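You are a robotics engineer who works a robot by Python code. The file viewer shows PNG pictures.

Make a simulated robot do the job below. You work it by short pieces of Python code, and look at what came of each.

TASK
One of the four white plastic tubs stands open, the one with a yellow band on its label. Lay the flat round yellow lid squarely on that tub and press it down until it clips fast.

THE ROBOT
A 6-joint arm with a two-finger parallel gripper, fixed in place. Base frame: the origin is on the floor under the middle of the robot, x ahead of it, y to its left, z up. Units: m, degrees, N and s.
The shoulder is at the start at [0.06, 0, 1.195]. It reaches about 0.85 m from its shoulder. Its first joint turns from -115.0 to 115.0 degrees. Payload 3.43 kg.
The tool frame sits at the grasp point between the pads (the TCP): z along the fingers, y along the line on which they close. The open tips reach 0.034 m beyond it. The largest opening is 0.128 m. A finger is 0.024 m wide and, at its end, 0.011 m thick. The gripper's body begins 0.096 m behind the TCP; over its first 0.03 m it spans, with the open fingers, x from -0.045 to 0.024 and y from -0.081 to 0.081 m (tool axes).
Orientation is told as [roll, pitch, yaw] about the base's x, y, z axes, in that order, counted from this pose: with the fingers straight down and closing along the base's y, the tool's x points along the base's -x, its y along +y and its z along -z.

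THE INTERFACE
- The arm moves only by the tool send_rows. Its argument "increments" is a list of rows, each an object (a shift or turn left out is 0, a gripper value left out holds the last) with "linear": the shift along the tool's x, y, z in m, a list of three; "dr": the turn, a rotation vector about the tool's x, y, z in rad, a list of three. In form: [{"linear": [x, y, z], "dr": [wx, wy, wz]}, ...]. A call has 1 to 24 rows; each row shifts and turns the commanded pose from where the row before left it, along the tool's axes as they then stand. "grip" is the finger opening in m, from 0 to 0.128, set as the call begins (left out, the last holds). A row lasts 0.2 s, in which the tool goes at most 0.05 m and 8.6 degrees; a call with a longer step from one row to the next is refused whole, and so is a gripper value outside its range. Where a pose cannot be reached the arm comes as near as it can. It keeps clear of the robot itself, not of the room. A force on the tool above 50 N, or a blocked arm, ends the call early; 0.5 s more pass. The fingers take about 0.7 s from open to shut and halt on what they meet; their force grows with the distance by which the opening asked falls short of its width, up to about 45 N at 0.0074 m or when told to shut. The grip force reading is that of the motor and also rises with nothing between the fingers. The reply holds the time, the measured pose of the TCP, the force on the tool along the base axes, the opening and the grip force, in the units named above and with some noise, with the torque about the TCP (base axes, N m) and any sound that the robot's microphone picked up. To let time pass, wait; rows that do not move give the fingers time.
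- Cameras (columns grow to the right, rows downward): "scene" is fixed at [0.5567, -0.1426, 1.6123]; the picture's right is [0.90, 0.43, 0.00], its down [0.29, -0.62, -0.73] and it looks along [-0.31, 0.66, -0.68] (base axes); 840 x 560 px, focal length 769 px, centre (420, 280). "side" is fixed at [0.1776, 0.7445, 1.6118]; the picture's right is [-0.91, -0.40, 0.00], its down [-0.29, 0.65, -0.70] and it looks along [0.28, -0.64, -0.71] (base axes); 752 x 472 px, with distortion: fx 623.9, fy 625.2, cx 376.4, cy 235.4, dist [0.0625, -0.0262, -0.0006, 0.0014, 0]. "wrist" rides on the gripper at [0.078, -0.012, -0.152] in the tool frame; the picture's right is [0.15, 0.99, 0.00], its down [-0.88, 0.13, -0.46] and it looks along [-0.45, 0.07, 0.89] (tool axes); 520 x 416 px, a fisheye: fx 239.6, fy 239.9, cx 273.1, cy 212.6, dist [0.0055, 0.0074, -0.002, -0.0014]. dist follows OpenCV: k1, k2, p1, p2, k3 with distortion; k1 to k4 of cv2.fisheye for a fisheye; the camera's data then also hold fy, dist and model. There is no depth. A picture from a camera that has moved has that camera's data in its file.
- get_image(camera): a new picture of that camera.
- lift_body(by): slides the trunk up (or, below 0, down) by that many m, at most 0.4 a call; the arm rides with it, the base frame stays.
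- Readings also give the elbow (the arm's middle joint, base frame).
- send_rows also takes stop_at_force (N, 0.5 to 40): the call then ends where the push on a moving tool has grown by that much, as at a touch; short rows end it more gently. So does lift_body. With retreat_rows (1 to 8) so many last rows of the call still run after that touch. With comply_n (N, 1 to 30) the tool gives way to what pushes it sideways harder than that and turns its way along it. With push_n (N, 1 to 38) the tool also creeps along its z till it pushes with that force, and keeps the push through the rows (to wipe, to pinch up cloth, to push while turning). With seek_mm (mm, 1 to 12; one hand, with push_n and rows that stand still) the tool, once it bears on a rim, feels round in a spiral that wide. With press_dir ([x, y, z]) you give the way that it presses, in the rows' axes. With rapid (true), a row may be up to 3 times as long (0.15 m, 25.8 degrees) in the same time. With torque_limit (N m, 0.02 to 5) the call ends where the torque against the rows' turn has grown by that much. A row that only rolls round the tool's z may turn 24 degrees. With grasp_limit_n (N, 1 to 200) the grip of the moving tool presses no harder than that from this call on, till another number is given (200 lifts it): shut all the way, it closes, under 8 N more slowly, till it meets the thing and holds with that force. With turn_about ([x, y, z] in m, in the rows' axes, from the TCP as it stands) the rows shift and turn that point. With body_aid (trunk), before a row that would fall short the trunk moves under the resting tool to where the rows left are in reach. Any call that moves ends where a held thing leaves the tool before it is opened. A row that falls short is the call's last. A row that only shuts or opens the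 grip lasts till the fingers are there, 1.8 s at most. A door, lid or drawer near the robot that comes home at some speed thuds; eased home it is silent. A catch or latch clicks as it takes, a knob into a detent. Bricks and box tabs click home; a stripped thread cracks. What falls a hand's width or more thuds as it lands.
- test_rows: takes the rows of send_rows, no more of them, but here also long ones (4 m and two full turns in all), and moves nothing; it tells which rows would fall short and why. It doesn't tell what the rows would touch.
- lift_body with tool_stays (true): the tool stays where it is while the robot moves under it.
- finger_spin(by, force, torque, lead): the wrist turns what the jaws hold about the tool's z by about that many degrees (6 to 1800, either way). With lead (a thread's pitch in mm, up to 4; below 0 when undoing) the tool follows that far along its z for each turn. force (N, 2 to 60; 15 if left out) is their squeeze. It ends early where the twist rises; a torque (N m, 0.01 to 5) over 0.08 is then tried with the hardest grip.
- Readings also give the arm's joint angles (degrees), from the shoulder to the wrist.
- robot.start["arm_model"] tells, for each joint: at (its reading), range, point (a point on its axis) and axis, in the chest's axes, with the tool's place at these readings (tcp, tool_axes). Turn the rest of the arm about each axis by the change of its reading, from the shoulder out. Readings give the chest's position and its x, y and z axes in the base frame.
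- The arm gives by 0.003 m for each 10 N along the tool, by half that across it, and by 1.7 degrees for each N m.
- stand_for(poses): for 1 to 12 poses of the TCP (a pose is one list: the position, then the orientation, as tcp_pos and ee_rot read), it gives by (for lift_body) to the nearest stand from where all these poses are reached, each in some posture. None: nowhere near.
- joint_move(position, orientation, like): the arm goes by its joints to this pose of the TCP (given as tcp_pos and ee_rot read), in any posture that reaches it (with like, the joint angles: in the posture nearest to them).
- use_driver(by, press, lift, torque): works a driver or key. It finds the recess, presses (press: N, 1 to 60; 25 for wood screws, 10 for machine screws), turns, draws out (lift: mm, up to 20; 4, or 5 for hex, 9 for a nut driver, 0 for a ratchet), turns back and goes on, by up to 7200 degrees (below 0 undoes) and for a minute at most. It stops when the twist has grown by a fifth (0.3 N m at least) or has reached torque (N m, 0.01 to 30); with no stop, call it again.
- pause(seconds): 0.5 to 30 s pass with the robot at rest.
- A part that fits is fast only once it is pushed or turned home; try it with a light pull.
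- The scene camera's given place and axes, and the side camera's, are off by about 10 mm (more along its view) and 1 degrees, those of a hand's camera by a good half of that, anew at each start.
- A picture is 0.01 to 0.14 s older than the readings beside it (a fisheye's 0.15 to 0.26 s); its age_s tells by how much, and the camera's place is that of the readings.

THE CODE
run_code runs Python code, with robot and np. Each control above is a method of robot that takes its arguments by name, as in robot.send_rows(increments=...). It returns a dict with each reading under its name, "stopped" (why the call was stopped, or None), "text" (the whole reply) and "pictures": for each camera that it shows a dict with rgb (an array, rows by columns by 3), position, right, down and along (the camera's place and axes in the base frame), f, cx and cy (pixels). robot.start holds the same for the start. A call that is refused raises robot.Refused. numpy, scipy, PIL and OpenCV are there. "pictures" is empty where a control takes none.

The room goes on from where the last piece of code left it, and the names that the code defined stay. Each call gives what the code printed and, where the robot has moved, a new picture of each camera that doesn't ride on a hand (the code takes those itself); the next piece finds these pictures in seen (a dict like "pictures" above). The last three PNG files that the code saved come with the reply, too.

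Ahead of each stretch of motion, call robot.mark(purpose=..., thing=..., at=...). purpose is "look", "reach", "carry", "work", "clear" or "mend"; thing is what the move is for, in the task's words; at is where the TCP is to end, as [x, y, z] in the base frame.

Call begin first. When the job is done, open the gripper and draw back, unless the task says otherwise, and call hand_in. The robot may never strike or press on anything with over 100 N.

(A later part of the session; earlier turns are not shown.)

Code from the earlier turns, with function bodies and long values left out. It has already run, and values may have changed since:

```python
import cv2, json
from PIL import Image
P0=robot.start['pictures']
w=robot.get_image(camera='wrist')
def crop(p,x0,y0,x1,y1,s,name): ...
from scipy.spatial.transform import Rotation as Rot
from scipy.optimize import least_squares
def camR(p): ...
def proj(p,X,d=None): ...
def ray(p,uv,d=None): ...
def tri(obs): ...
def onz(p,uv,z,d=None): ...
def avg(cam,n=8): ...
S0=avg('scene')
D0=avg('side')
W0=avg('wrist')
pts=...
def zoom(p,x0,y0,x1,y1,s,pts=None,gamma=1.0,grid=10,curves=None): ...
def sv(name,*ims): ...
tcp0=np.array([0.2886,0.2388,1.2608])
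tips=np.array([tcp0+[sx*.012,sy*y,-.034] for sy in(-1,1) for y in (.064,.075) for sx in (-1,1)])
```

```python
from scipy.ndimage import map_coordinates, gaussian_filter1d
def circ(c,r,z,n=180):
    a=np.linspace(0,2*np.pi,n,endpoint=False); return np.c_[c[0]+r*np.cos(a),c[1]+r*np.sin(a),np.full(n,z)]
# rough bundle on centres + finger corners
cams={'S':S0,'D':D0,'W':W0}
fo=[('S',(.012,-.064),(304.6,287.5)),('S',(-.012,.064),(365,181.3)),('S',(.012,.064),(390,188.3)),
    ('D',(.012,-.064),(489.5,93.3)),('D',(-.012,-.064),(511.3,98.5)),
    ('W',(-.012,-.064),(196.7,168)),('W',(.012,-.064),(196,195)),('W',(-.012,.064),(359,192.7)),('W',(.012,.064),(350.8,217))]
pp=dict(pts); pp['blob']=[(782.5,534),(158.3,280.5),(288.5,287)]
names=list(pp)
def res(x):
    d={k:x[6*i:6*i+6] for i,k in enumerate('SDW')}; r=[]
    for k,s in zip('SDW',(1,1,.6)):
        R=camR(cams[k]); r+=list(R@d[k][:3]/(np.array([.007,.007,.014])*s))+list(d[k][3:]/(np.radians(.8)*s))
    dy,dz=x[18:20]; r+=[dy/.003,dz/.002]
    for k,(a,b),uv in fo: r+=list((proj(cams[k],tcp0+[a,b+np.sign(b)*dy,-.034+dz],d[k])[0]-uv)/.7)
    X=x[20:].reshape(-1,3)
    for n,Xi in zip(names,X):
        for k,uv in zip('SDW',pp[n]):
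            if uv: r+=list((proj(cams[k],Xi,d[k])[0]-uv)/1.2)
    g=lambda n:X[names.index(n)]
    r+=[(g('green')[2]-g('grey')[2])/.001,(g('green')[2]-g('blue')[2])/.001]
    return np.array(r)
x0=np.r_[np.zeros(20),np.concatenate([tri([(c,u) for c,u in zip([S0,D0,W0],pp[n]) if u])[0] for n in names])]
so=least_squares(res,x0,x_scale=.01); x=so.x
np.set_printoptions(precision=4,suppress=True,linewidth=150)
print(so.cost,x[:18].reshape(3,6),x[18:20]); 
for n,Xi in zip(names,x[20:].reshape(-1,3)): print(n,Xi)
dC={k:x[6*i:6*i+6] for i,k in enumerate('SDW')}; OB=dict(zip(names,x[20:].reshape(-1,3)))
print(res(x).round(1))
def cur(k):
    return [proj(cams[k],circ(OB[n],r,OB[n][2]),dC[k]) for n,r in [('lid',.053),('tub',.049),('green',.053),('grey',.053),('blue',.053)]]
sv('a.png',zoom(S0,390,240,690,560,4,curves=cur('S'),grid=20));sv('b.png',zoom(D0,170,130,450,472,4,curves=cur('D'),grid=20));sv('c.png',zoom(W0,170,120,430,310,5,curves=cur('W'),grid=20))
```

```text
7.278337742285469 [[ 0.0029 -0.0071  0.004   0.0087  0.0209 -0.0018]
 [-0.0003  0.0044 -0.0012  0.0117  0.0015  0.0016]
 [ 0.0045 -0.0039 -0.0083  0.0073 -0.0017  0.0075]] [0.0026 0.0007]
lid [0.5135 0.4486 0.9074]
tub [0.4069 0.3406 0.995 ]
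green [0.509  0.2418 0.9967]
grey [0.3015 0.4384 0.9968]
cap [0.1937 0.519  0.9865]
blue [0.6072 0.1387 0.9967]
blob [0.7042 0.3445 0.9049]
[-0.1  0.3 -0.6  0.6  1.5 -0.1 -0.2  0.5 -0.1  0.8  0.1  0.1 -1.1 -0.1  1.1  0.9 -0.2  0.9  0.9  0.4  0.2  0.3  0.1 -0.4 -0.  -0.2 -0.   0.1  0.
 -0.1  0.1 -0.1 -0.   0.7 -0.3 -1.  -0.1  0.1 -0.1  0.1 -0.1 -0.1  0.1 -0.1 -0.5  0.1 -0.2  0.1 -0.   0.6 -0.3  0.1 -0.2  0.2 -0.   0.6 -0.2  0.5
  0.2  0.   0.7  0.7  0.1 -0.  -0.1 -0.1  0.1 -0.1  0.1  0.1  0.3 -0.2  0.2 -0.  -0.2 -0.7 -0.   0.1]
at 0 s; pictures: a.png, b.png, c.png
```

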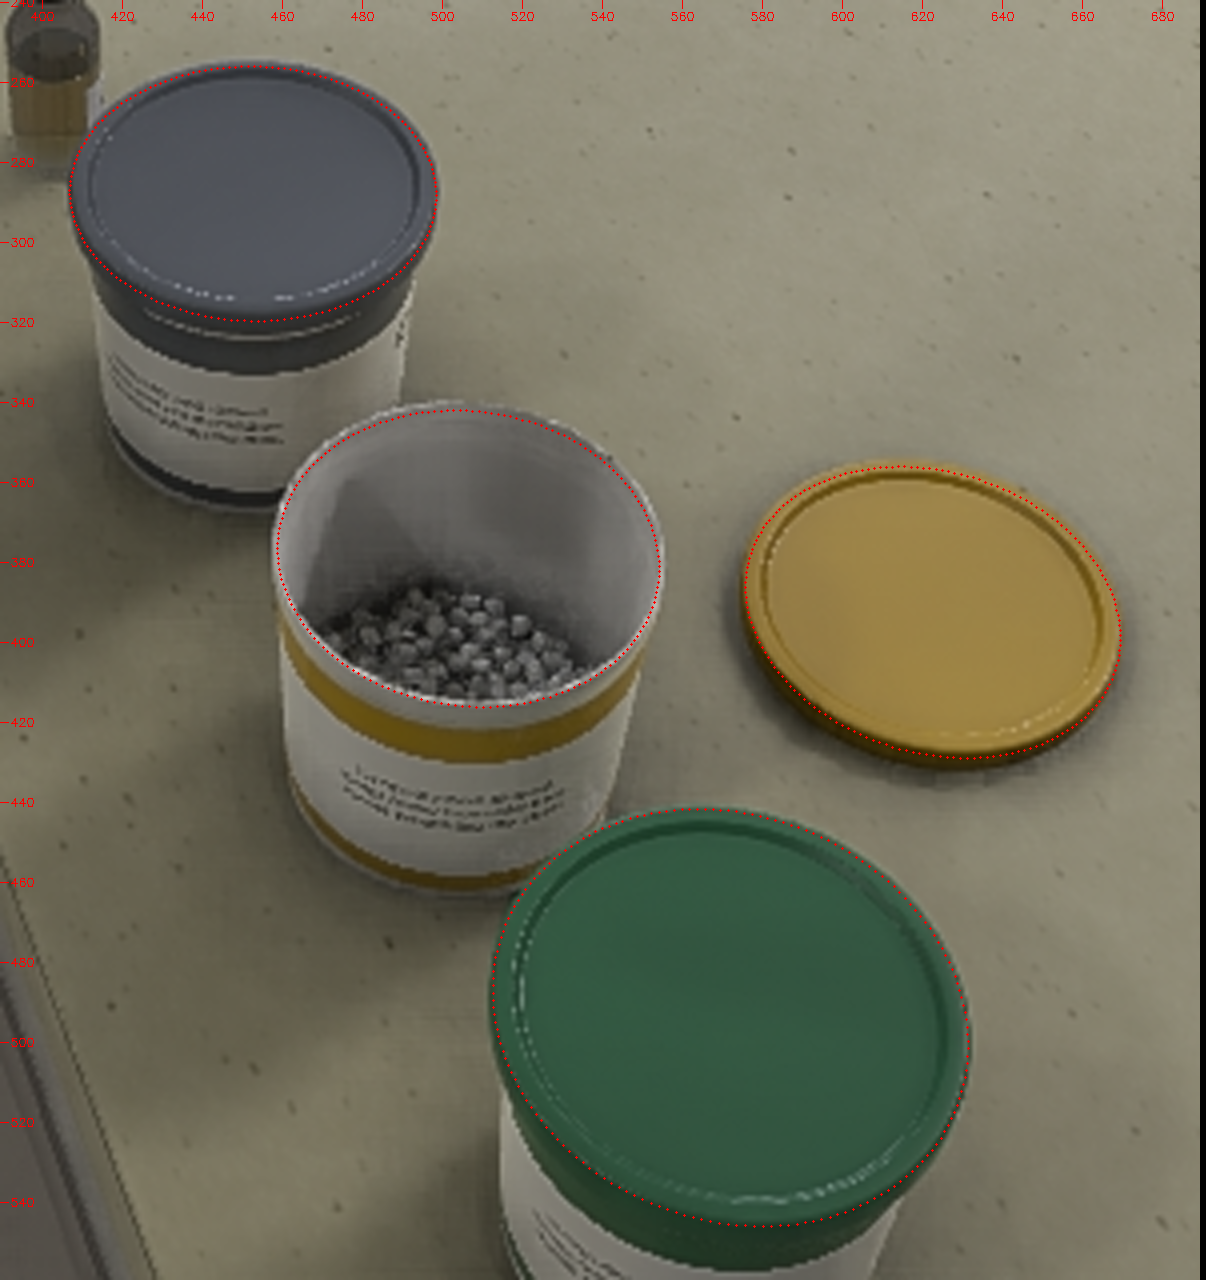

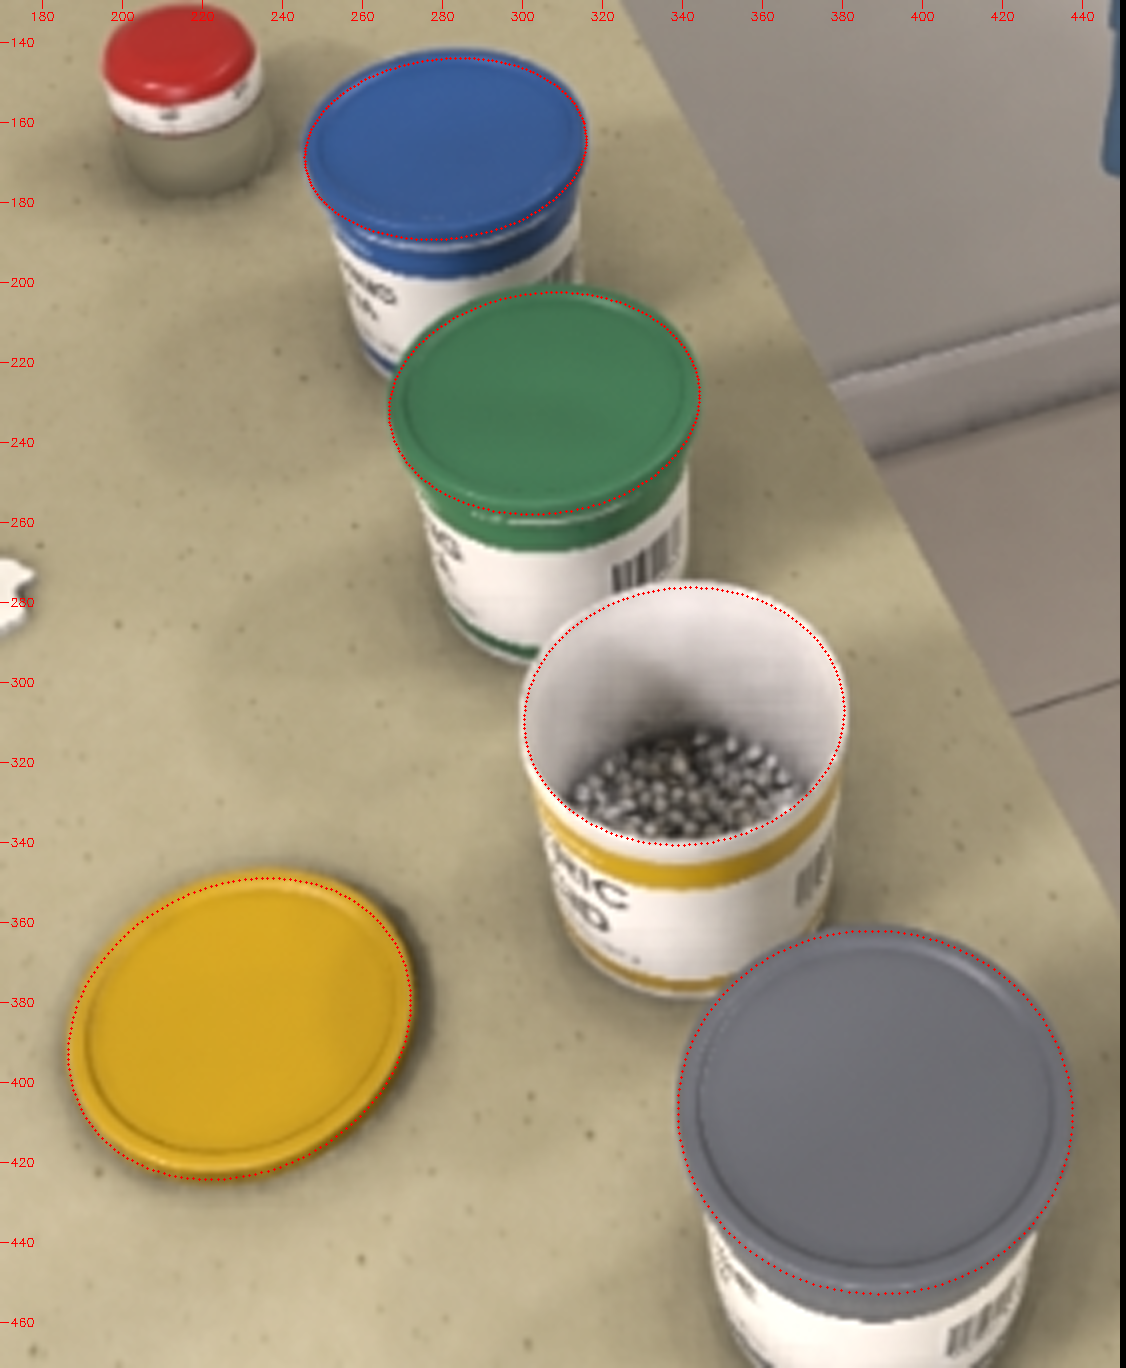

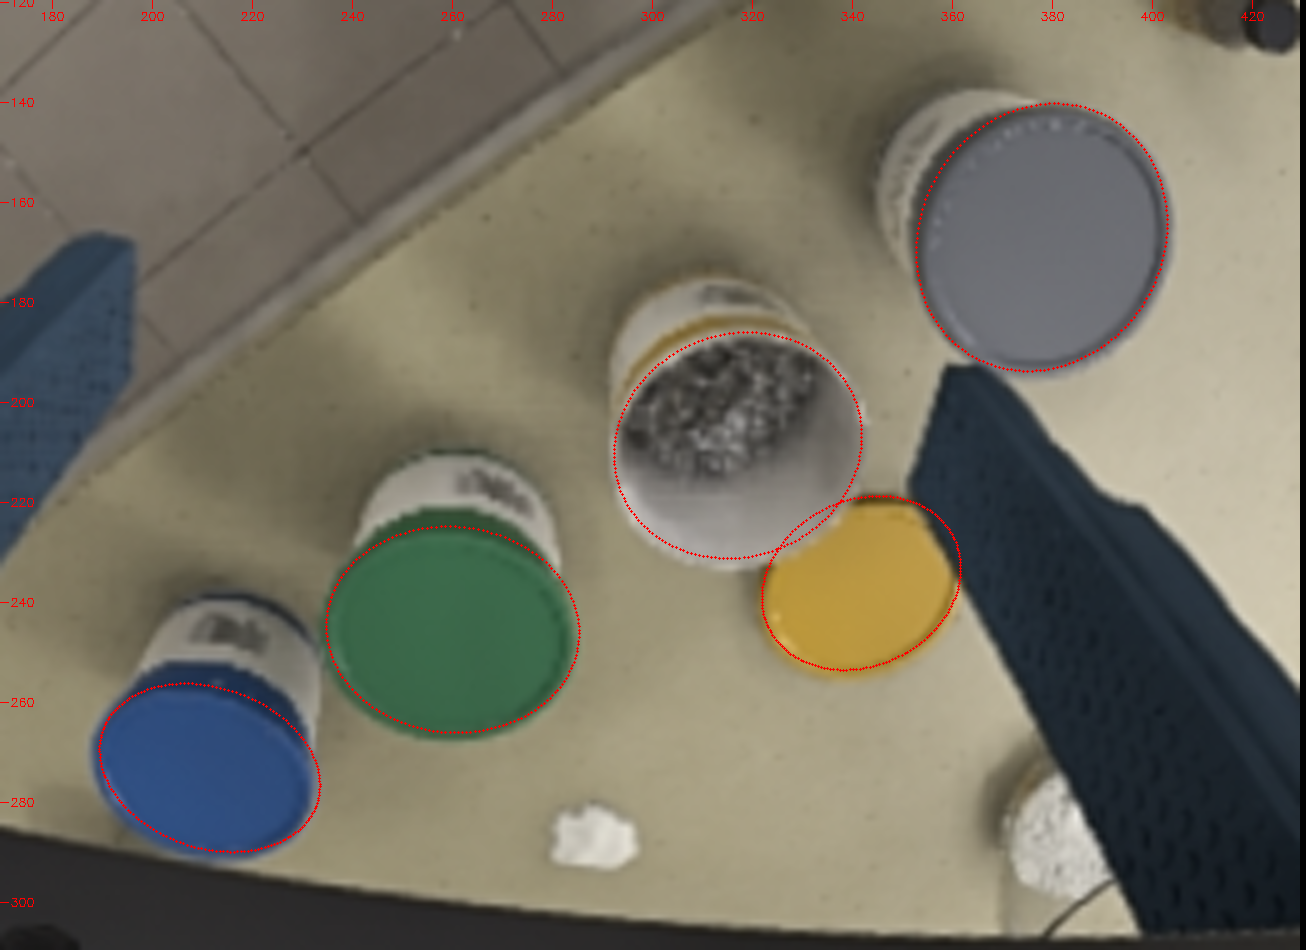

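```python
R0=np.diag([-1.,1,-1])
def RM(rpy): return Rot.from_euler('xyz',rpy,degrees=True).as_matrix()@R0
def RPY(R): return Rot.from_matrix(R@R0.T).as_euler('xyz',degrees=True)
def rows_from(path):
    rows=[]
    for (p0,Ra),(p1,Rb) in zip(path[:-1],path[1:]):
        rows.append({'linear':[float(v) for v in Ra.T@(np.array(p1)-np.array(p0))],'dr':[float(v) for v in Rot.from_matrix(Ra.T@Rb).as_rotvec()]})
    return rows
for pit in (0,-6,-9,-12,-15,-18):
    R=RM([0,pit,45]); 
    tip=np.array([.5135,.4486,.904]); p=tip-R[:,2]*.032
    path=[(tcp0,RM([0,0,0])),(p+[0,0,.13],R),(p,R)]
    print(pit,p,robot.test_rows(increments=rows_from(path))['text'])
    print('   ',robot.stand_for(poses=[list(p)+[0,pit,45],list(p+[0,0,.12])+[0,pit,45]])['text'])
# bowl
print(onz(S0,[(712,215),(760,283),(838,292)],1.04,dC['S']), onz(D0,[(83,400),(60,365),(20,347)],1.04,dC['D']))
print(onz(S0,[(712,215),(760,283),(838,292)],1.02,dC['S']), onz(D0,[(83,400),(60,365),(20,347)],1.02,dC['D']))
```

```text
0 [0.5135 0.4486 0.936 ] would fall short: row 1, 2 (row 1: the arm is stretched; short by 0.063 m and 8.0 degrees; no clear posture reaches the last pose from here; it does with the tool turned by [30.0, 0.0, 0.0] degrees about the base axes; with body_aid the robot looks for a place from which the rows are in reach)
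    by: None
-6 [0.5111 0.4462 0.9358] would fall short: row 1, 2 (row 1: the arm is stretched; short by 0.024 m and 3.0 degrees; no clear posture reaches the last pose from here; it does with the tool turned by [11.0, -11.0, 0.0] degrees about the base axes; with body_aid the robot looks for a place from which the rows are in reach)
    by: None
-9 [0.51   0.4451 0.9356] every row is in reach
    by: None
-12 [0.5088 0.4439 0.9353] every row is in reach
    by: None
-15 [0.5076 0.4427 0.9349] every row is in reach
    by: 0.0
-18 [0.5065 0.4416 0.9344] every row is in reach
    by: 0.0
[[0.5464 0.6396 1.04  ]
 [0.6153 0.5433 1.04  ]
 [0.6914 0.5639 1.04  ]] [[0.5746 0.5777 1.04  ]
 [0.6247 0.5557 1.04  ]
 [0.6792 0.5553 1.04  ]]
[[0.5459 0.667  1.02  ]
 [0.6172 0.5673 1.02  ]
 [0.6959 0.5887 1.02  ]] [[0.5885 0.5717 1.02  ]
 [0.6404 0.5489 1.02  ]
 [0.6968 0.5485 1.02  ]]
at 0 s; pictures: scene, side
```

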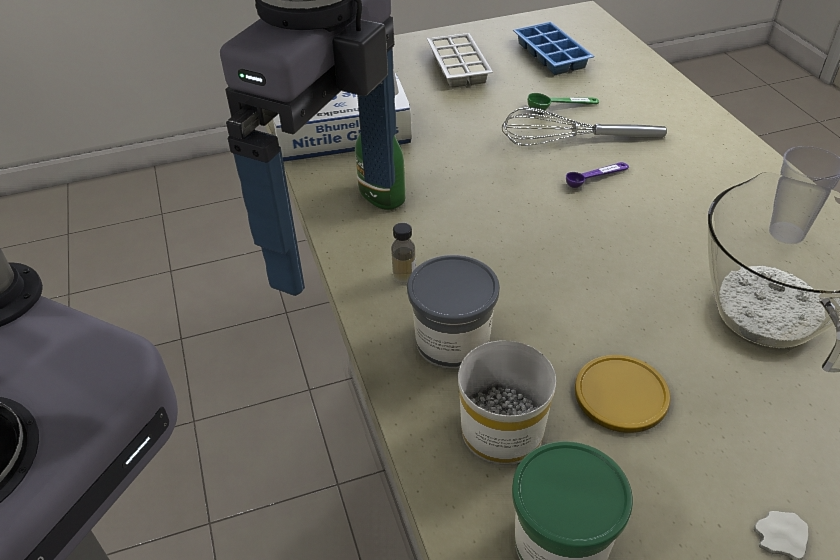

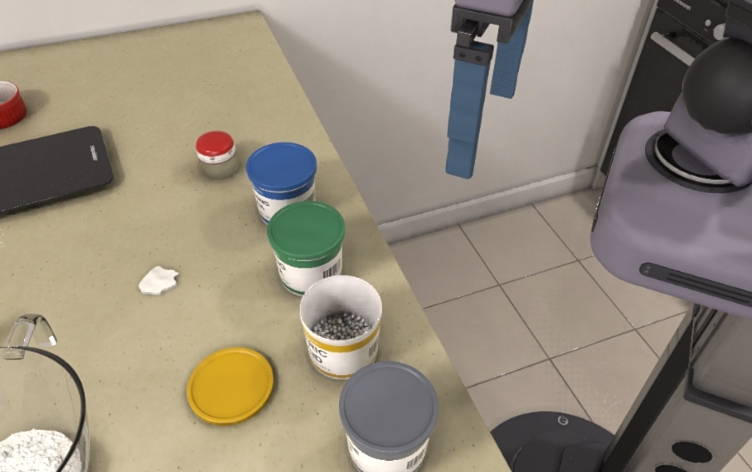

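```python
from scipy.spatial.transform import Slerp
from math import comb
def bez(P,t): n=len(P)-1; return sum(comb(n,i)*t**i*(1-t)**(n-i)*np.array(P[i],float) for i in range(n+1))
def mkpath(P,Ra,Rb,n,ease=True):
    sl=Slerp([0,1],Rot.from_matrix([Ra,Rb])); out=[]
    for i in range(n+1):
        t=i/n
        if ease: t=.5*t+.5*(3*t*t-2*t**3)
        out.append((bez(P,t),sl(t).as_matrix()))
    return out
def show(r):
    print({k:r.get(k) for k in ['stopped','clock','tcp_pos','ee_rot','contact_force','wrist_torque','opening','grasp_force']})
    print([l for l in r['text'].split('\n') if not any(l.startswith(k) for k in ['clock','tcp_pos','ee_rot','contact_force','wrist_torque','opening','grasp_force','chest axes'])])
cmd=(tcp0.copy(),RM([0,0,0]))
def go(P,Rb,n,ease=True,still=0,**kw):
    global cmd,last
    path=mkpath([cmd[0]]+list(P),cmd[1],Rb,n,ease)
    rows=rows_from(path)+[{'linear':[0,0,0]}]*still
    r=robot.send_rows(increments=rows,**kw); last=r
    cmd=path[-1] if not r['stopped'] else (np.array(r['tcp_pos']),RM(r['ee_rot']))
    show(r); return r
Rg=RM([0,-14,45])
p1=np.array([.440,.376,1.095])
path=mkpath([cmd[0],[.37,.31,1.19],p1],cmd[1],Rg,9); print(robot.test_rows(increments=rows_from(path))['text'])
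robot.mark(purpose='reach',thing='the flat round yellow lid',at=[.508,.443,.935])
r1=go([[.37,.31,1.19],p1],Rg,9)
def snap(r):
    return dict(tcp=np.array(r['tcp_pos']),R=RM(r['ee_rot']),op=r['opening'],S=avg('scene',6),D=avg('side',6),W=avg('wrist',6))
V={0:dict(tcp=tcp0,R=RM([0,0,0]),op=.1278,S=S0,D=D0,W=W0)}
V[1]=snap(r1)
print({a:b for a,b in V[1]['W'].items() if a not in('rgb','f32')})
crop(V[1]['W'],0,0,520,416,2.5,'c.png')
```

```text
every row is in reach
{'stopped': None, 'clock': 2.3, 'tcp_pos': [0.4398, 0.3769, 1.0959], 'ee_rot': [-0.1, -13.5, 45.0], 'contact_force': [0.7, -0.5, -0.6], 'wrist_torque': [-0.02, 0.02, 0.02], 'opening': 0.1278, 'grasp_force': 0.1}
['joint angles: [-44.8, 31.3, 0.0, 82.7, 0.0, 52.3, -0.1]', 'elbow: [0.191, 0.1314, 1.4295]', "joints allow a turn about the tool's z of: [170.0, -170.0]", 'trunk travel left (down, up): [-0.875, 0.115]', 'chest position: [0.0012, -0.0, 1.1952]']
{'position': array([0.3685, 0.2895, 1.2244]), 'right': array([-0.7993,  0.5999, -0.0353]), 'down': array([0.4378, 0.6215, 0.6496]), 'along': array([ 0.4117,  0.5038, -0.7594]), 'f': 239.6, 'cx': 273.1, 'cy': 212.6, 'fy': 239.9, 'dist': array([ 0.0055,  0.0074, -0.002 , -0.0014]), 'model': 'fisheye', 'age_s': 0.203}
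at 2 s; pictures: scene, side, c.png
```

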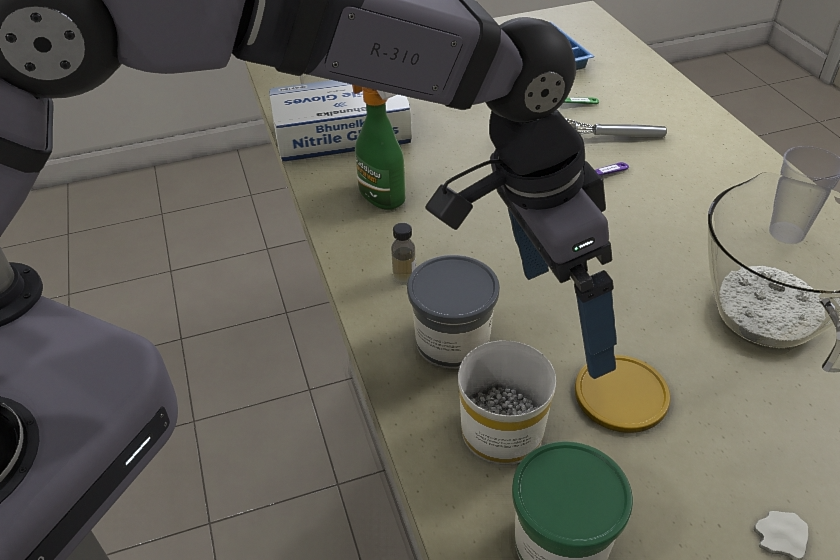

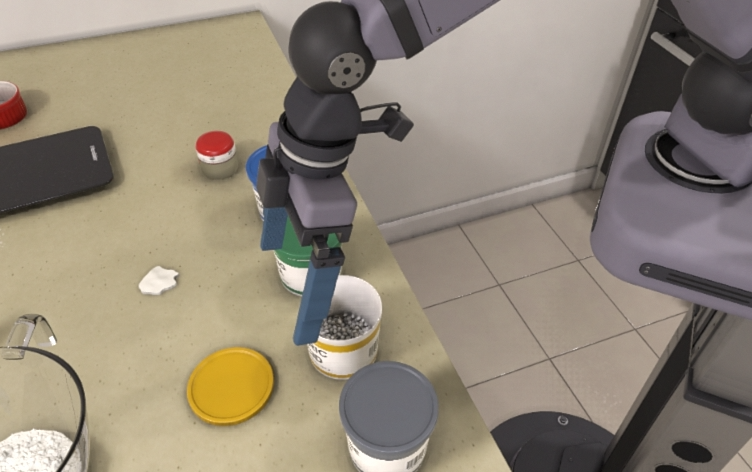

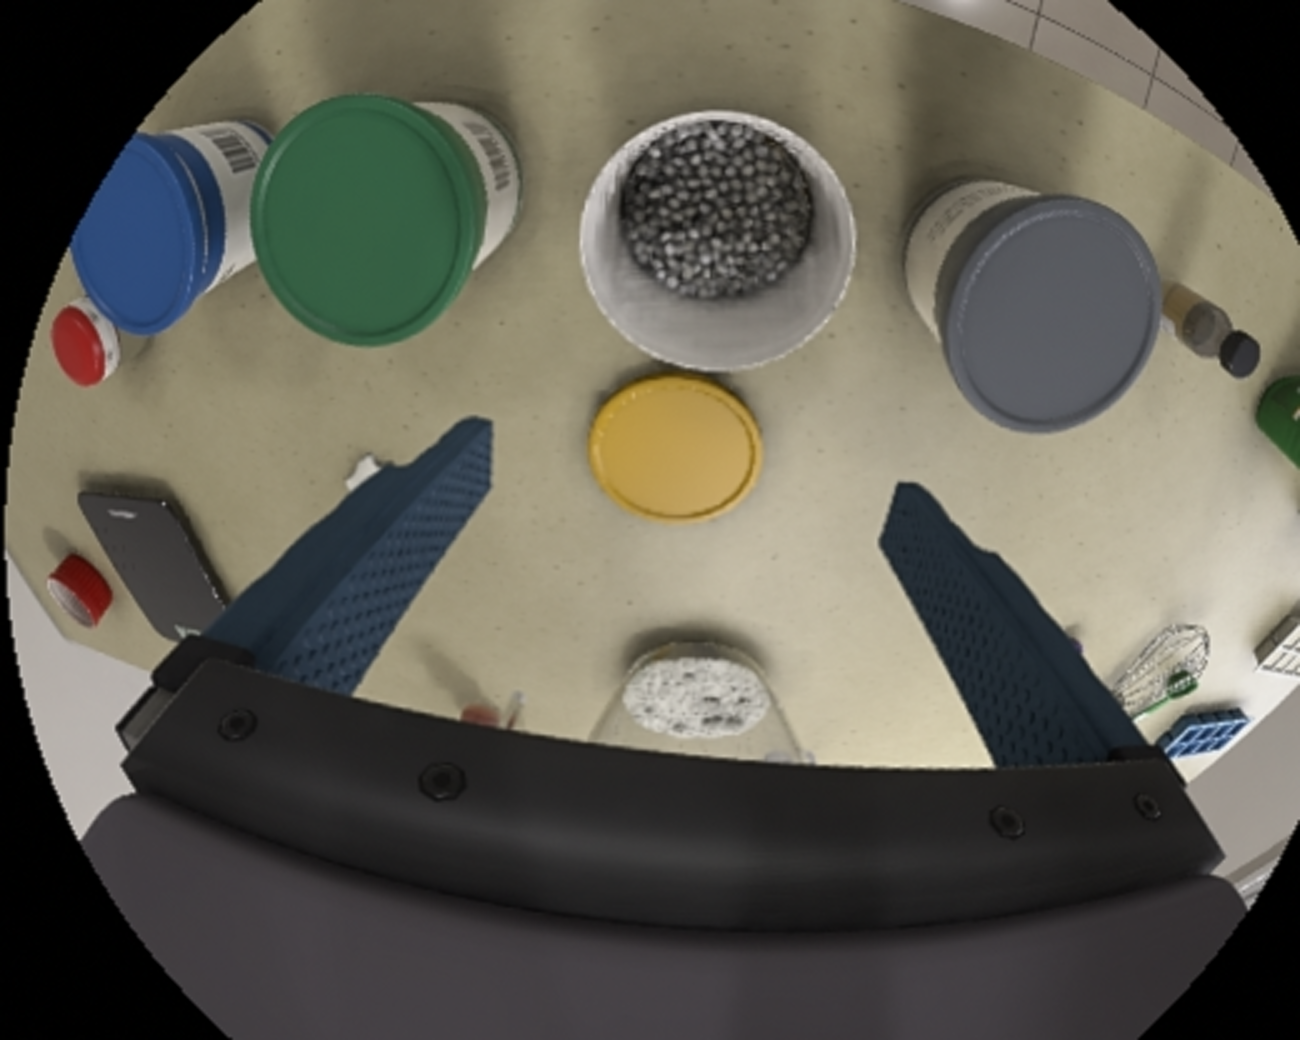

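```python
def cc(p,d):
    q={k:v for k,v in p.items()}; R=camR(p); q['position']=np.array(p['position'])+R.T@d[:3]
    R2=Rot.from_rotvec(d[3:6]).as_matrix()@R; q['right'],q['down'],q['along']=R2; return q
dK={k:np.r_[camR(cams[k])@dC[k][:3],dC[k][3:]] for k in 'SDW'}
# tool pose from wrist camera's pose
Rtc=RM([0,0,0]).T@camR(W0).T; ptc=RM([0,0,0]).T@(W0['position']-tcp0)
print(ptc)
def toolpose(W):
    R=camR(W).T@Rtc.T; return W['position']-R@ptc,R
p_,R_=toolpose(V[1]['W']); print(p_,RPY(R_))
ws=[robot.get_image(camera='wrist')['pictures']['wrist'] for i in range(4)]
for w in ws: print(w['position'],w['along'])
def fing(v,op=None,dy=.002):
    p,R=toolpose(v['W']); h=(op or v['op'])/2+dy
    return np.array([p+R@[sx*.012,sy*h,.034] for sy in(-1,1) for sx in (-1,1)])
v=V[1]
def cur2(c): return [proj(c,circ(OB[n],r,OB[n][2])) for n,r in [('lid',.0535),('tub',.05),('green',.0535),('grey',.0535),('blue',.0535)]]
cS=cc(v['S'],dK['S']); cD=cc(v['D'],dK['D']); cW=cc(v['W'],dK['W'])
print(proj(cS,fing(v)),proj(cD,fing(v)))
sv('a.png',zoom(v['S'],570,330,640,400,10,proj(cS,fing(v)),.7),zoom(v['S'],500,230,570,300,10,proj(cS,fing(v)),.7))
sv('b.png',zoom(v['D'],275,295,345,365,10,proj(cD,fing(v)),.7),zoom(v['D'],240,200,310,270,10,proj(cD,fing(v)),.7))
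sv('c.png',zoom(v['W'],90,20,480,230,4,curves=cur2(cW),grid=20))
```

```text
[ 0.0775 -0.0112 -0.1517]
[0.4395 0.3755 1.0951] [ -0.197  -13.6036  44.9455]
[0.3685 0.2895 1.2244] [ 0.4117  0.5038 -0.7594]
[0.3685 0.2895 1.2244] [ 0.4117  0.5038 -0.7594]
[0.3685 0.2895 1.2244] [ 0.4117  0.5038 -0.7594]
[0.3685 0.2895 1.2244] [ 0.4117  0.5038 -0.7594]
[[605.2181 361.5261]
 [581.912  371.8865]
 [544.1233 271.3192]
 [523.3557 280.3601]] [[267.0545 246.803 ]
 [286.6399 244.8728]
 [297.6791 333.4745]
 [319.2874 329.9792]]
at 2 s; pictures: a.png, b.png, c.png
```

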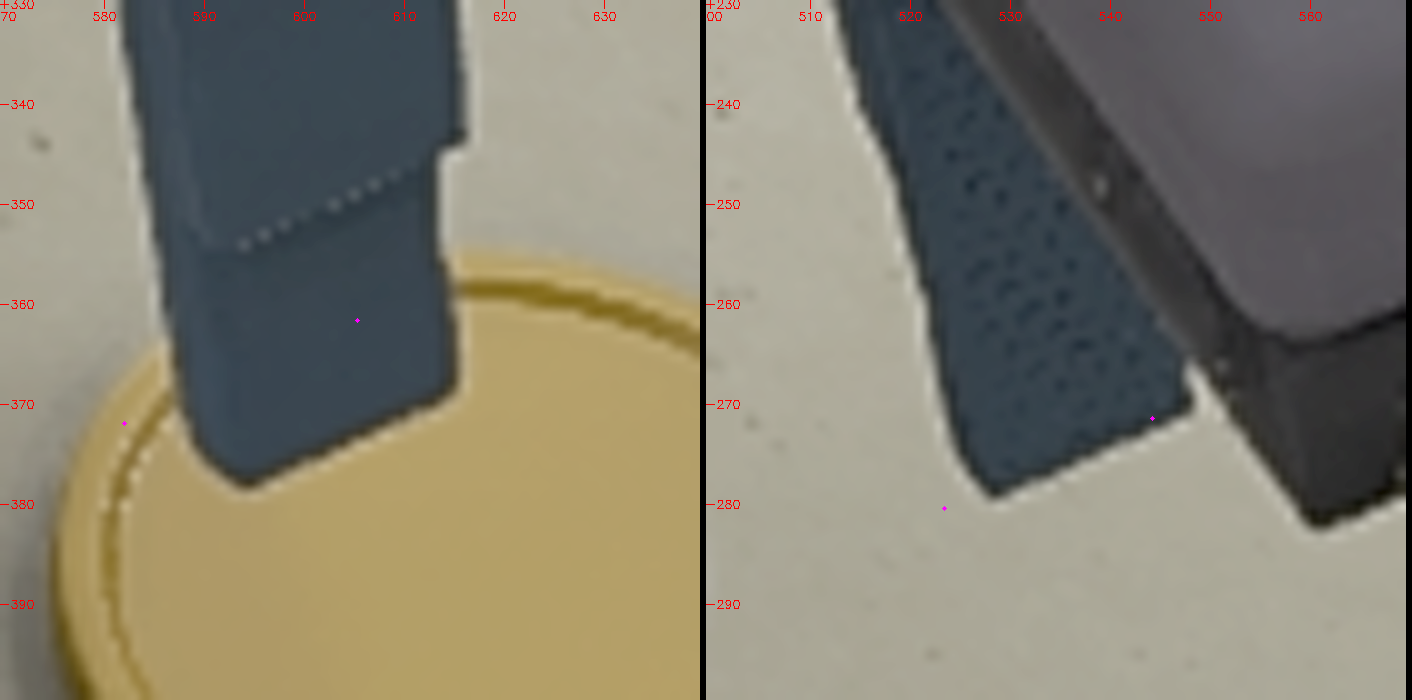

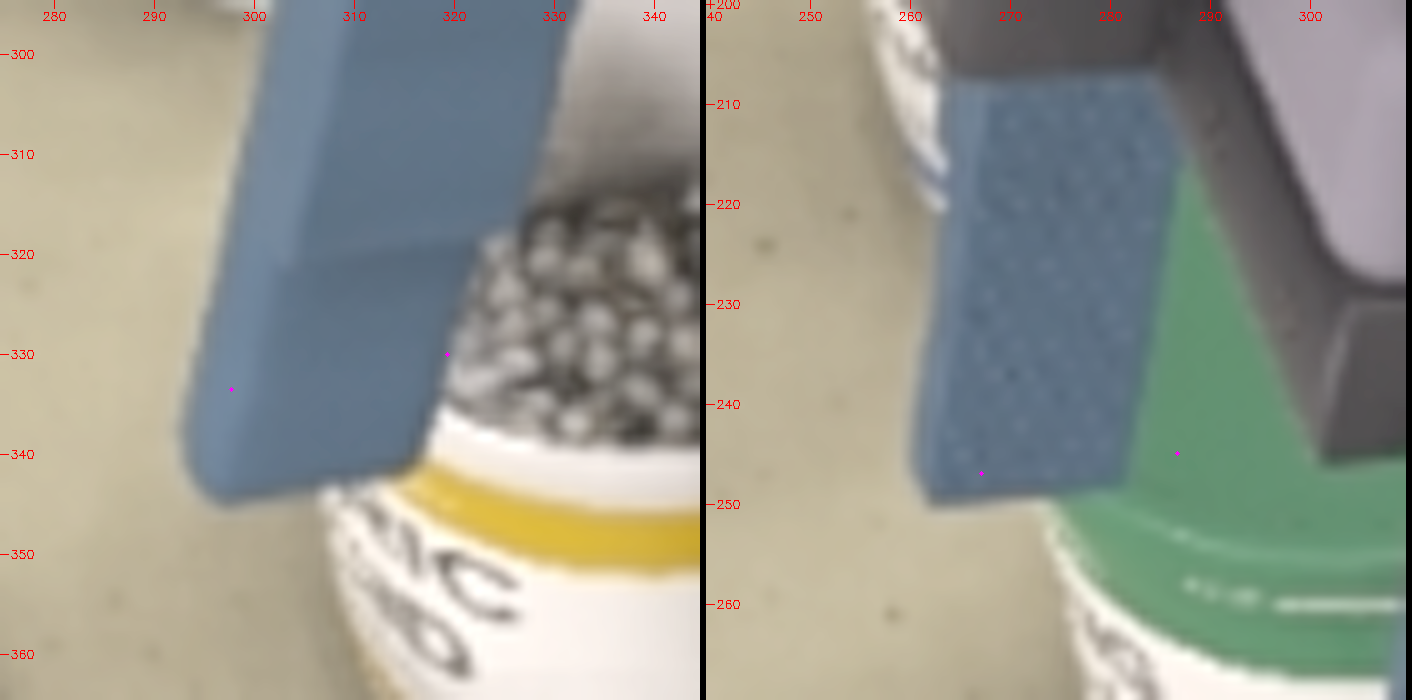

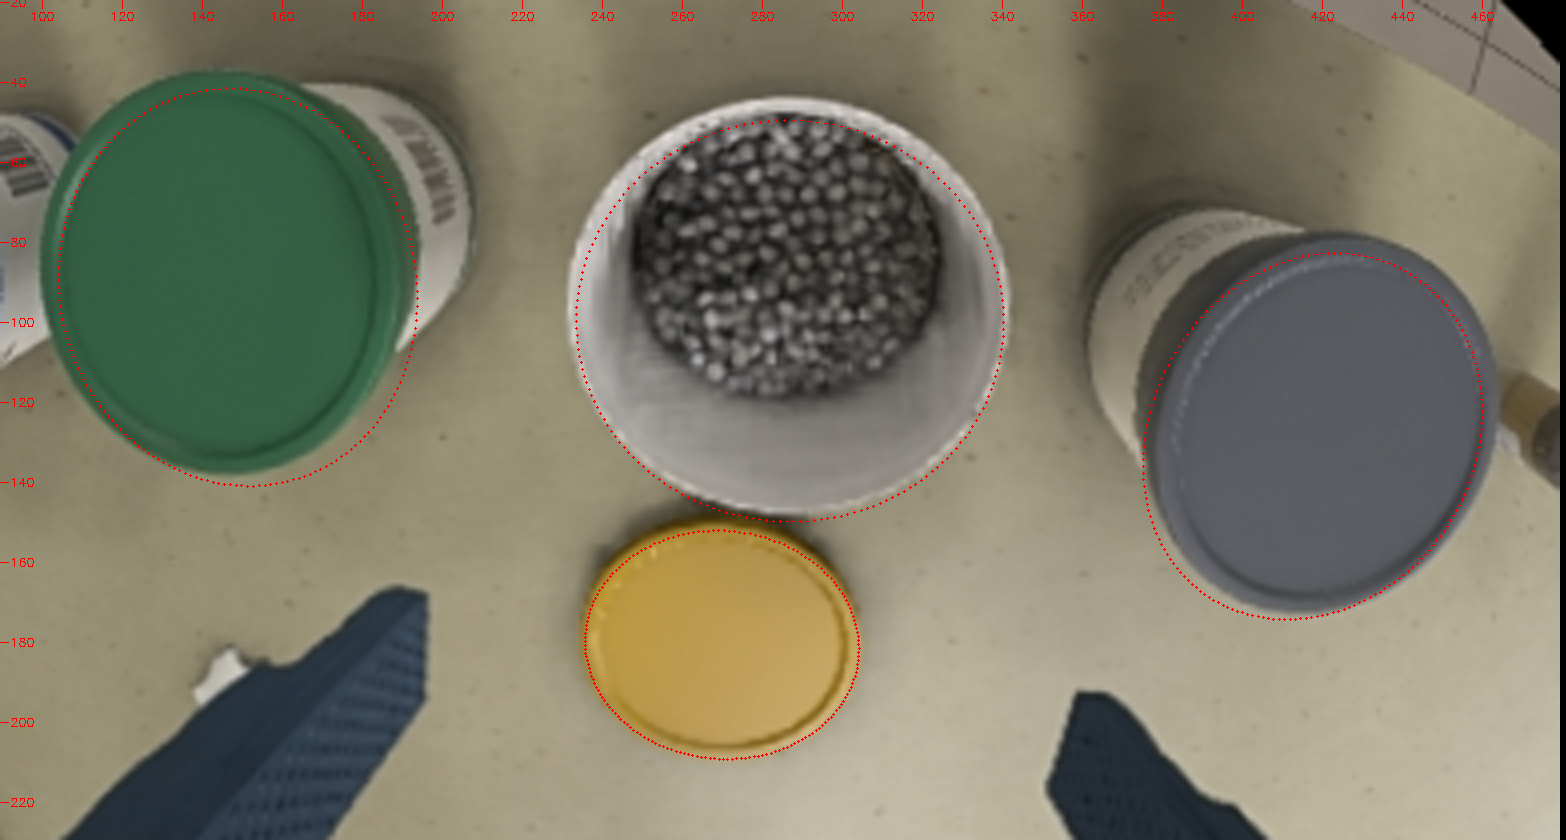

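```python
ptc=np.array([.078,-.0118,-.152])
# parameters
PAR={}; PRI={}
def addp(n,v,mu=None,s=None):
    PAR[n]=np.atleast_1d(np.array(v,float)).copy()
    if s is not None: PRI[n]=(np.atleast_1d(np.array(mu if mu is not None else v,float)).copy(),np.atleast_1d(np.array(s,float)))
for k,s in zip('SDW',(1,1,.6)): addp('c'+k,dK[k],np.zeros(6),np.r_[.007,.007,.014,[np.radians(.8)]*3]*s)
for n in ['lid','tub','green','grey','blue']: addp(n,OB[n][:2])
addp('zlid',.909); addp('ztub',.996); addp('zcl',.998); addp('Rl',.054); addp('Rt',.0505); addp('hl',.009,.009,.003)
addp('fg',[0,0,.002,.034,.012],[0,0,0,.034,.012],[.001,.001,.004,.0015,.0005])
addp('cap',OB['cap']); addp('blob',OB['blob'])
for i in (0,1): addp('j%d'%i,np.zeros(6),np.zeros(6),[.0004]*3+[.001]*3)
E=.0015
def lidpts(c,z,R,h,n=240):
    prof=[(R,-E),(R-.3*E,-.3*E),(R-E,0)]
    if h: prof=[(R,-h)]+prof
    return np.vstack([circ(c,r,z+dz,n) for r,dz in prof])
def model(n,P):
    if n=='lid': return lidpts(P[n],P['zlid'][0],P['Rl'][0],P['hl'][0])
    if n=='tub': return np.vstack([circ(P[n],P['Rt'][0],P['ztub'][0]-.0006,240),circ(P[n],P['Rt'][0]-.0005,P['ztub'][0],240)])
    return lidpts(P[n],P['zcl'][0],P['Rl'][0],0)
def camof(i,k,P):
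    c=cc(V[i][k],P['c'+k])
    if k=='W' and 'j%d'%i in P: c=cc(c,P['j%d'%i])
    return c
def edges(img,uv,angs,rad=3,minG=4):
    out=[]
    for a in np.radians(angs):
        nn=np.array([np.cos(a),np.sin(a)]); s=uv@nn; w=np.exp((s-s.max())/.05); q=(uv*w[:,None]).sum(0)/w.sum(); t=np.array([-nn[1],nn[0]])
        ts=np.arange(-rad-1,rad+1.01,.1); pr=0
        for o in (-1,0,1):
            L=q+ts[:,None]*nn+o*t
            pr=pr+np.stack([map_coordinates(img[...,c],[L[:,1],L[:,0]],order=1,mode='nearest') for c in range(3)],1)/3
        lum=pr.mean(1,keepdims=True); pr=np.c_[lum*.8,(pr-lum)*2.0]
        g=np.linalg.norm(gaussian_filter1d(pr,5,axis=0,order=1),axis=1)*10
        j=10+np.argmax(g[10:-10])
        if g[j]<minG or j in(10,len(g)-11): continue
        out.append(np.r_[q+ts[j]*nn,nn])
    return np.array(out)
A=lambda a,b,s=6:list(np.arange(a,b+.1,s))
# normal angle in picture: 0 right, 90 down, 180 left, 270 up
SPEC={(0,'S','lid'):A(180,360)+A(0,30),(0,'S','tub'):A(165,195)+A(275,370),(0,'S','green'):A(250,365),(0,'S','grey'):A(175,195)+A(225,365),
(0,'D','lid'):A(0,354),(0,'D','tub'):A(170,205)+A(300,370)+A(228,280),(0,'D','green'):A(170,205)+A(325,365),(0,'D','grey'):A(165,225)+A(270,375),(0,'D','blue'):A(175,365),
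(0,'W','lid'):A(30,180,10),(0,'W','tub'):A(90,165,10)+A(-10,20,10),(0,'W','green'):A(0,160,10),(0,'W','grey'):A(-70,95,10),(0,'W','blue'):A(20,190,10),
(1,'W','lid'):A(-40,220),(1,'W','tub'):A(0,354),(1,'W','green'):A(55,150)+A(210,285),(1,'W','grey'):A(25,160)+A(280,340)}
FO=[(0,'S',(-1,-1),(304.6,287.5)),(0,'S',(1,1),(365,181.3)),(0,'S',(-1,1),(390,188.3)),
    (0,'D',(-1,-1),(489.5,93.3)),(0,'D',(1,-1),(511.3,98.5)),
    (0,'W',(1,-1),(196.7,168)),(0,'W',(-1,-1),(196,195)),(0,'W',(1,1),(359,192.7)),(0,'W',(-1,1),(350.8,217)),
    (1,'S',(1,1),(528,279.7)),(1,'S',(-1,1),(548.7,270.5)),(1,'D',(-1,-1),(262,250.3)),(1,'D',(1,-1),(282,248.3))]
PO=[(0,'S','cap',(402,228)),(0,'W','cap',(425,124)),(1,'W','cap',(497,142)),(0,'S','blob',(782.5,534)),(0,'D','blob',(158.3,280.5)),(0,'W','blob',(288.5,287))]
EDG={}
def pack(): return np.concatenate(list(PAR.values()))
def unpack(x):
    P={};i=0
    for n,v in PAR.items(): P[n]=x[i:i+len(v)]; i+=len(v)
    return P
def resid(x,det=False):
    P=unpack(x); r={}
    for n,(mu,s) in PRI.items(): r['p'+n]=(P[n]-mu)/s
    C={}
    def gc(i,k):
        if (i,k) not in C: C[i,k]=camof(i,k,P)
        return C[i,k]
    f=P['fg']
    for m,(i,k,(sx,sy),uv) in enumerate(FO):
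        p,R=toolpose(V[i]['W']); X=p+R@[f[0]+sx*f[4],f[1]+sy*(V[i]['op']/2+f[2]),f[3]]
        r['f%d'%m]=(proj(gc(i,k),X)[0]-uv)/.5
    for m,(i,k,n,uv) in enumerate(PO): r['o%d'%m]=(proj(gc(i,k),P[n])[0]-uv)/1.5
    for (i,k,n),e in EDG.items():
        if len(e)==0: continue
        uv=proj(gc(i,k),model(n,P)); r[(i,k,n)]=((uv@e[:,2:].T).max(0)-(e[:,:2]*e[:,2:]).sum(1))/.6
    return r if det else np.concatenate(list(r.values()))
def solve():
    so=least_squares(resid,pack(),x_scale=.003,loss='soft_l1',f_scale=1.5,max_nfev=30)
    PAR.update({k:v.copy() for k,v in unpack(so.x).items()}); return so
def reedge(rad,keys=None):
    for (i,k,n),angs in SPEC.items():
        if keys and (i,k,n) not in keys: continue
        EDG[i,k,n]=edges(V[i][k]['f32'],proj(camof(i,k,PAR),model(n,PAR)),angs,rad)
reedge(3); reedge(7,[k for k in SPEC if k[0]==1]); solve()
for rad in (3,2): reedge(rad); so=solve()
def report(so):
    sd=unpack(np.sqrt(np.diag(np.linalg.pinv(so.jac.T@so.jac))))
    for n in PAR: print(n,PAR[n],'+-',sd[n])
    for k,v in resid(pack(),True).items():
        if isinstance(k,tuple): print(k,len(v),'mean %.2f rms %.2f'%(v.mean()*.6,np.sqrt((v**2).mean())*.6))
        elif k[0] in 'fo': print(k,v.round(1),end='; ')
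report(so)
def ov(i,k,box,s):
    c=camof(i,k,PAR); pts=np.vstack([e[:,:2] for kk,e in EDG.items() if kk[:2]==(i,k) and len(e)])
    return zoom(V[i][k],*box,s,pts=pts,grid=20)
sv('a.png',ov(0,'S',(390,240,690,560),4));sv('b.png',ov(0,'D',(170,130,450,472),4));sv('c.png',ov(1,'W',(90,20,480,230),4))
```

```text
cS [ 0.0007  0.0022  0.0026  0.0102  0.024  -0.0027] +- [0.0017 0.0018 0.0028 0.0018 0.0021 0.002 ]
cD [0.0026 0.0047 0.0156 0.0068 0.0044 0.0025] +- [0.002  0.002  0.0015 0.0022 0.0029 0.0018]
cW [-0.004  -0.0001  0.014   0.0048  0.0023  0.0108] +- [0.0011 0.001  0.0014 0.002  0.0017 0.002 ]
lid [0.5093 0.4409] +- [0.0011 0.0009]
tub [0.4058 0.3367] +- [0.0009 0.0009]
green [0.5063 0.2388] +- [0.0011 0.0011]
grey [0.3024 0.4317] +- [0.0007 0.0007]
blue [0.6034 0.1368] +- [0.0016 0.0016]
zlid [0.9182] +- [0.0017]
ztub [1.0015] +- [0.0016]
zcl [1.0045] +- [0.0016]
Rl [0.0521] +- [0.0002]
Rt [0.0493] +- [0.0002]
hl [0.0032] +- [0.0008]
fg [-0.0005 -0.0009  0.0013  0.0342  0.0117] +- [0.0007 0.001  0.0003 0.0014 0.0002]
cap [0.1963 0.5099 0.9907] +- [0.003  0.0049 0.0053]
blob [0.6965 0.3402 0.9108] +- [0.002  0.0019 0.0028]
j0 [-0.      0.0002  0.0006 -0.      0.0001  0.0005] +- [0.0003 0.0004 0.0005 0.0009 0.0009 0.001 ]
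j1 [-0.     -0.0002 -0.0005  0.0001 -0.0001 -0.0004] +- [0.0003 0.0004 0.0005 0.0009 0.0009 0.0009]
f0 [0.3 0.4]; f1 [ 0.4 -0.3]; f2 [-0.2 -0.2]; f3 [-0.1  0.4]; f4 [-0.2  0.1]; f5 [ 0.3 -0.1]; f6 [0.1 0.5]; f7 [-0.5 -0.4]; f8 [-0.2  0.9]; f9 [-1.1  0.1]; f10 [-1.4  0.6]; f11 [ 0.3 -0.5]; f12 [-0.5 -0.3]; o0 [-0.4  0.4]; o1 [-0.2  0.1]; o2 [0.1 0.6]; o3 [ 0.2 -0.1]; o4 [0.1 0.1]; o5 [-0.3 -0.2]; (0, 'S', 'lid') 37 mean 0.03 rms 0.19
(0, 'S', 'tub') 22 mean 0.09 rms 0.51
(0, 'S', 'green') 20 mean -0.11 rms 0.24
(0, 'S', 'grey') 28 mean -0.12 rms 0.26
(0, 'D', 'lid') 60 mean -0.04 rms 0.61
(0, 'D', 'tub') 27 mean -0.05 rms 0.18
(0, 'D', 'green') 13 mean 0.06 rms 0.14
(0, 'D', 'grey') 29 mean 0.04 rms 0.14
(0, 'D', 'blue') 32 mean 0.04 rms 0.09
(0, 'W', 'lid') 16 mean -0.02 rms 0.18
(0, 'W', 'tub') 12 mean 0.03 rms 0.34
(0, 'W', 'green') 17 mean -0.04 rms 0.11
(0, 'W', 'grey') 17 mean -0.11 rms 0.27
(0, 'W', 'blue') 18 mean 0.07 rms 0.18
(1, 'W', 'lid') 44 mean 0.26 rms 0.72
(1, 'W', 'tub') 60 mean 0.02 rms 0.41
(1, 'W', 'green') 29 mean 0.05 rms 0.15
(1, 'W', 'grey') 34 mean -0.09 rms 0.21
at 2 s; pictures: a.png, b.png, c.png
```

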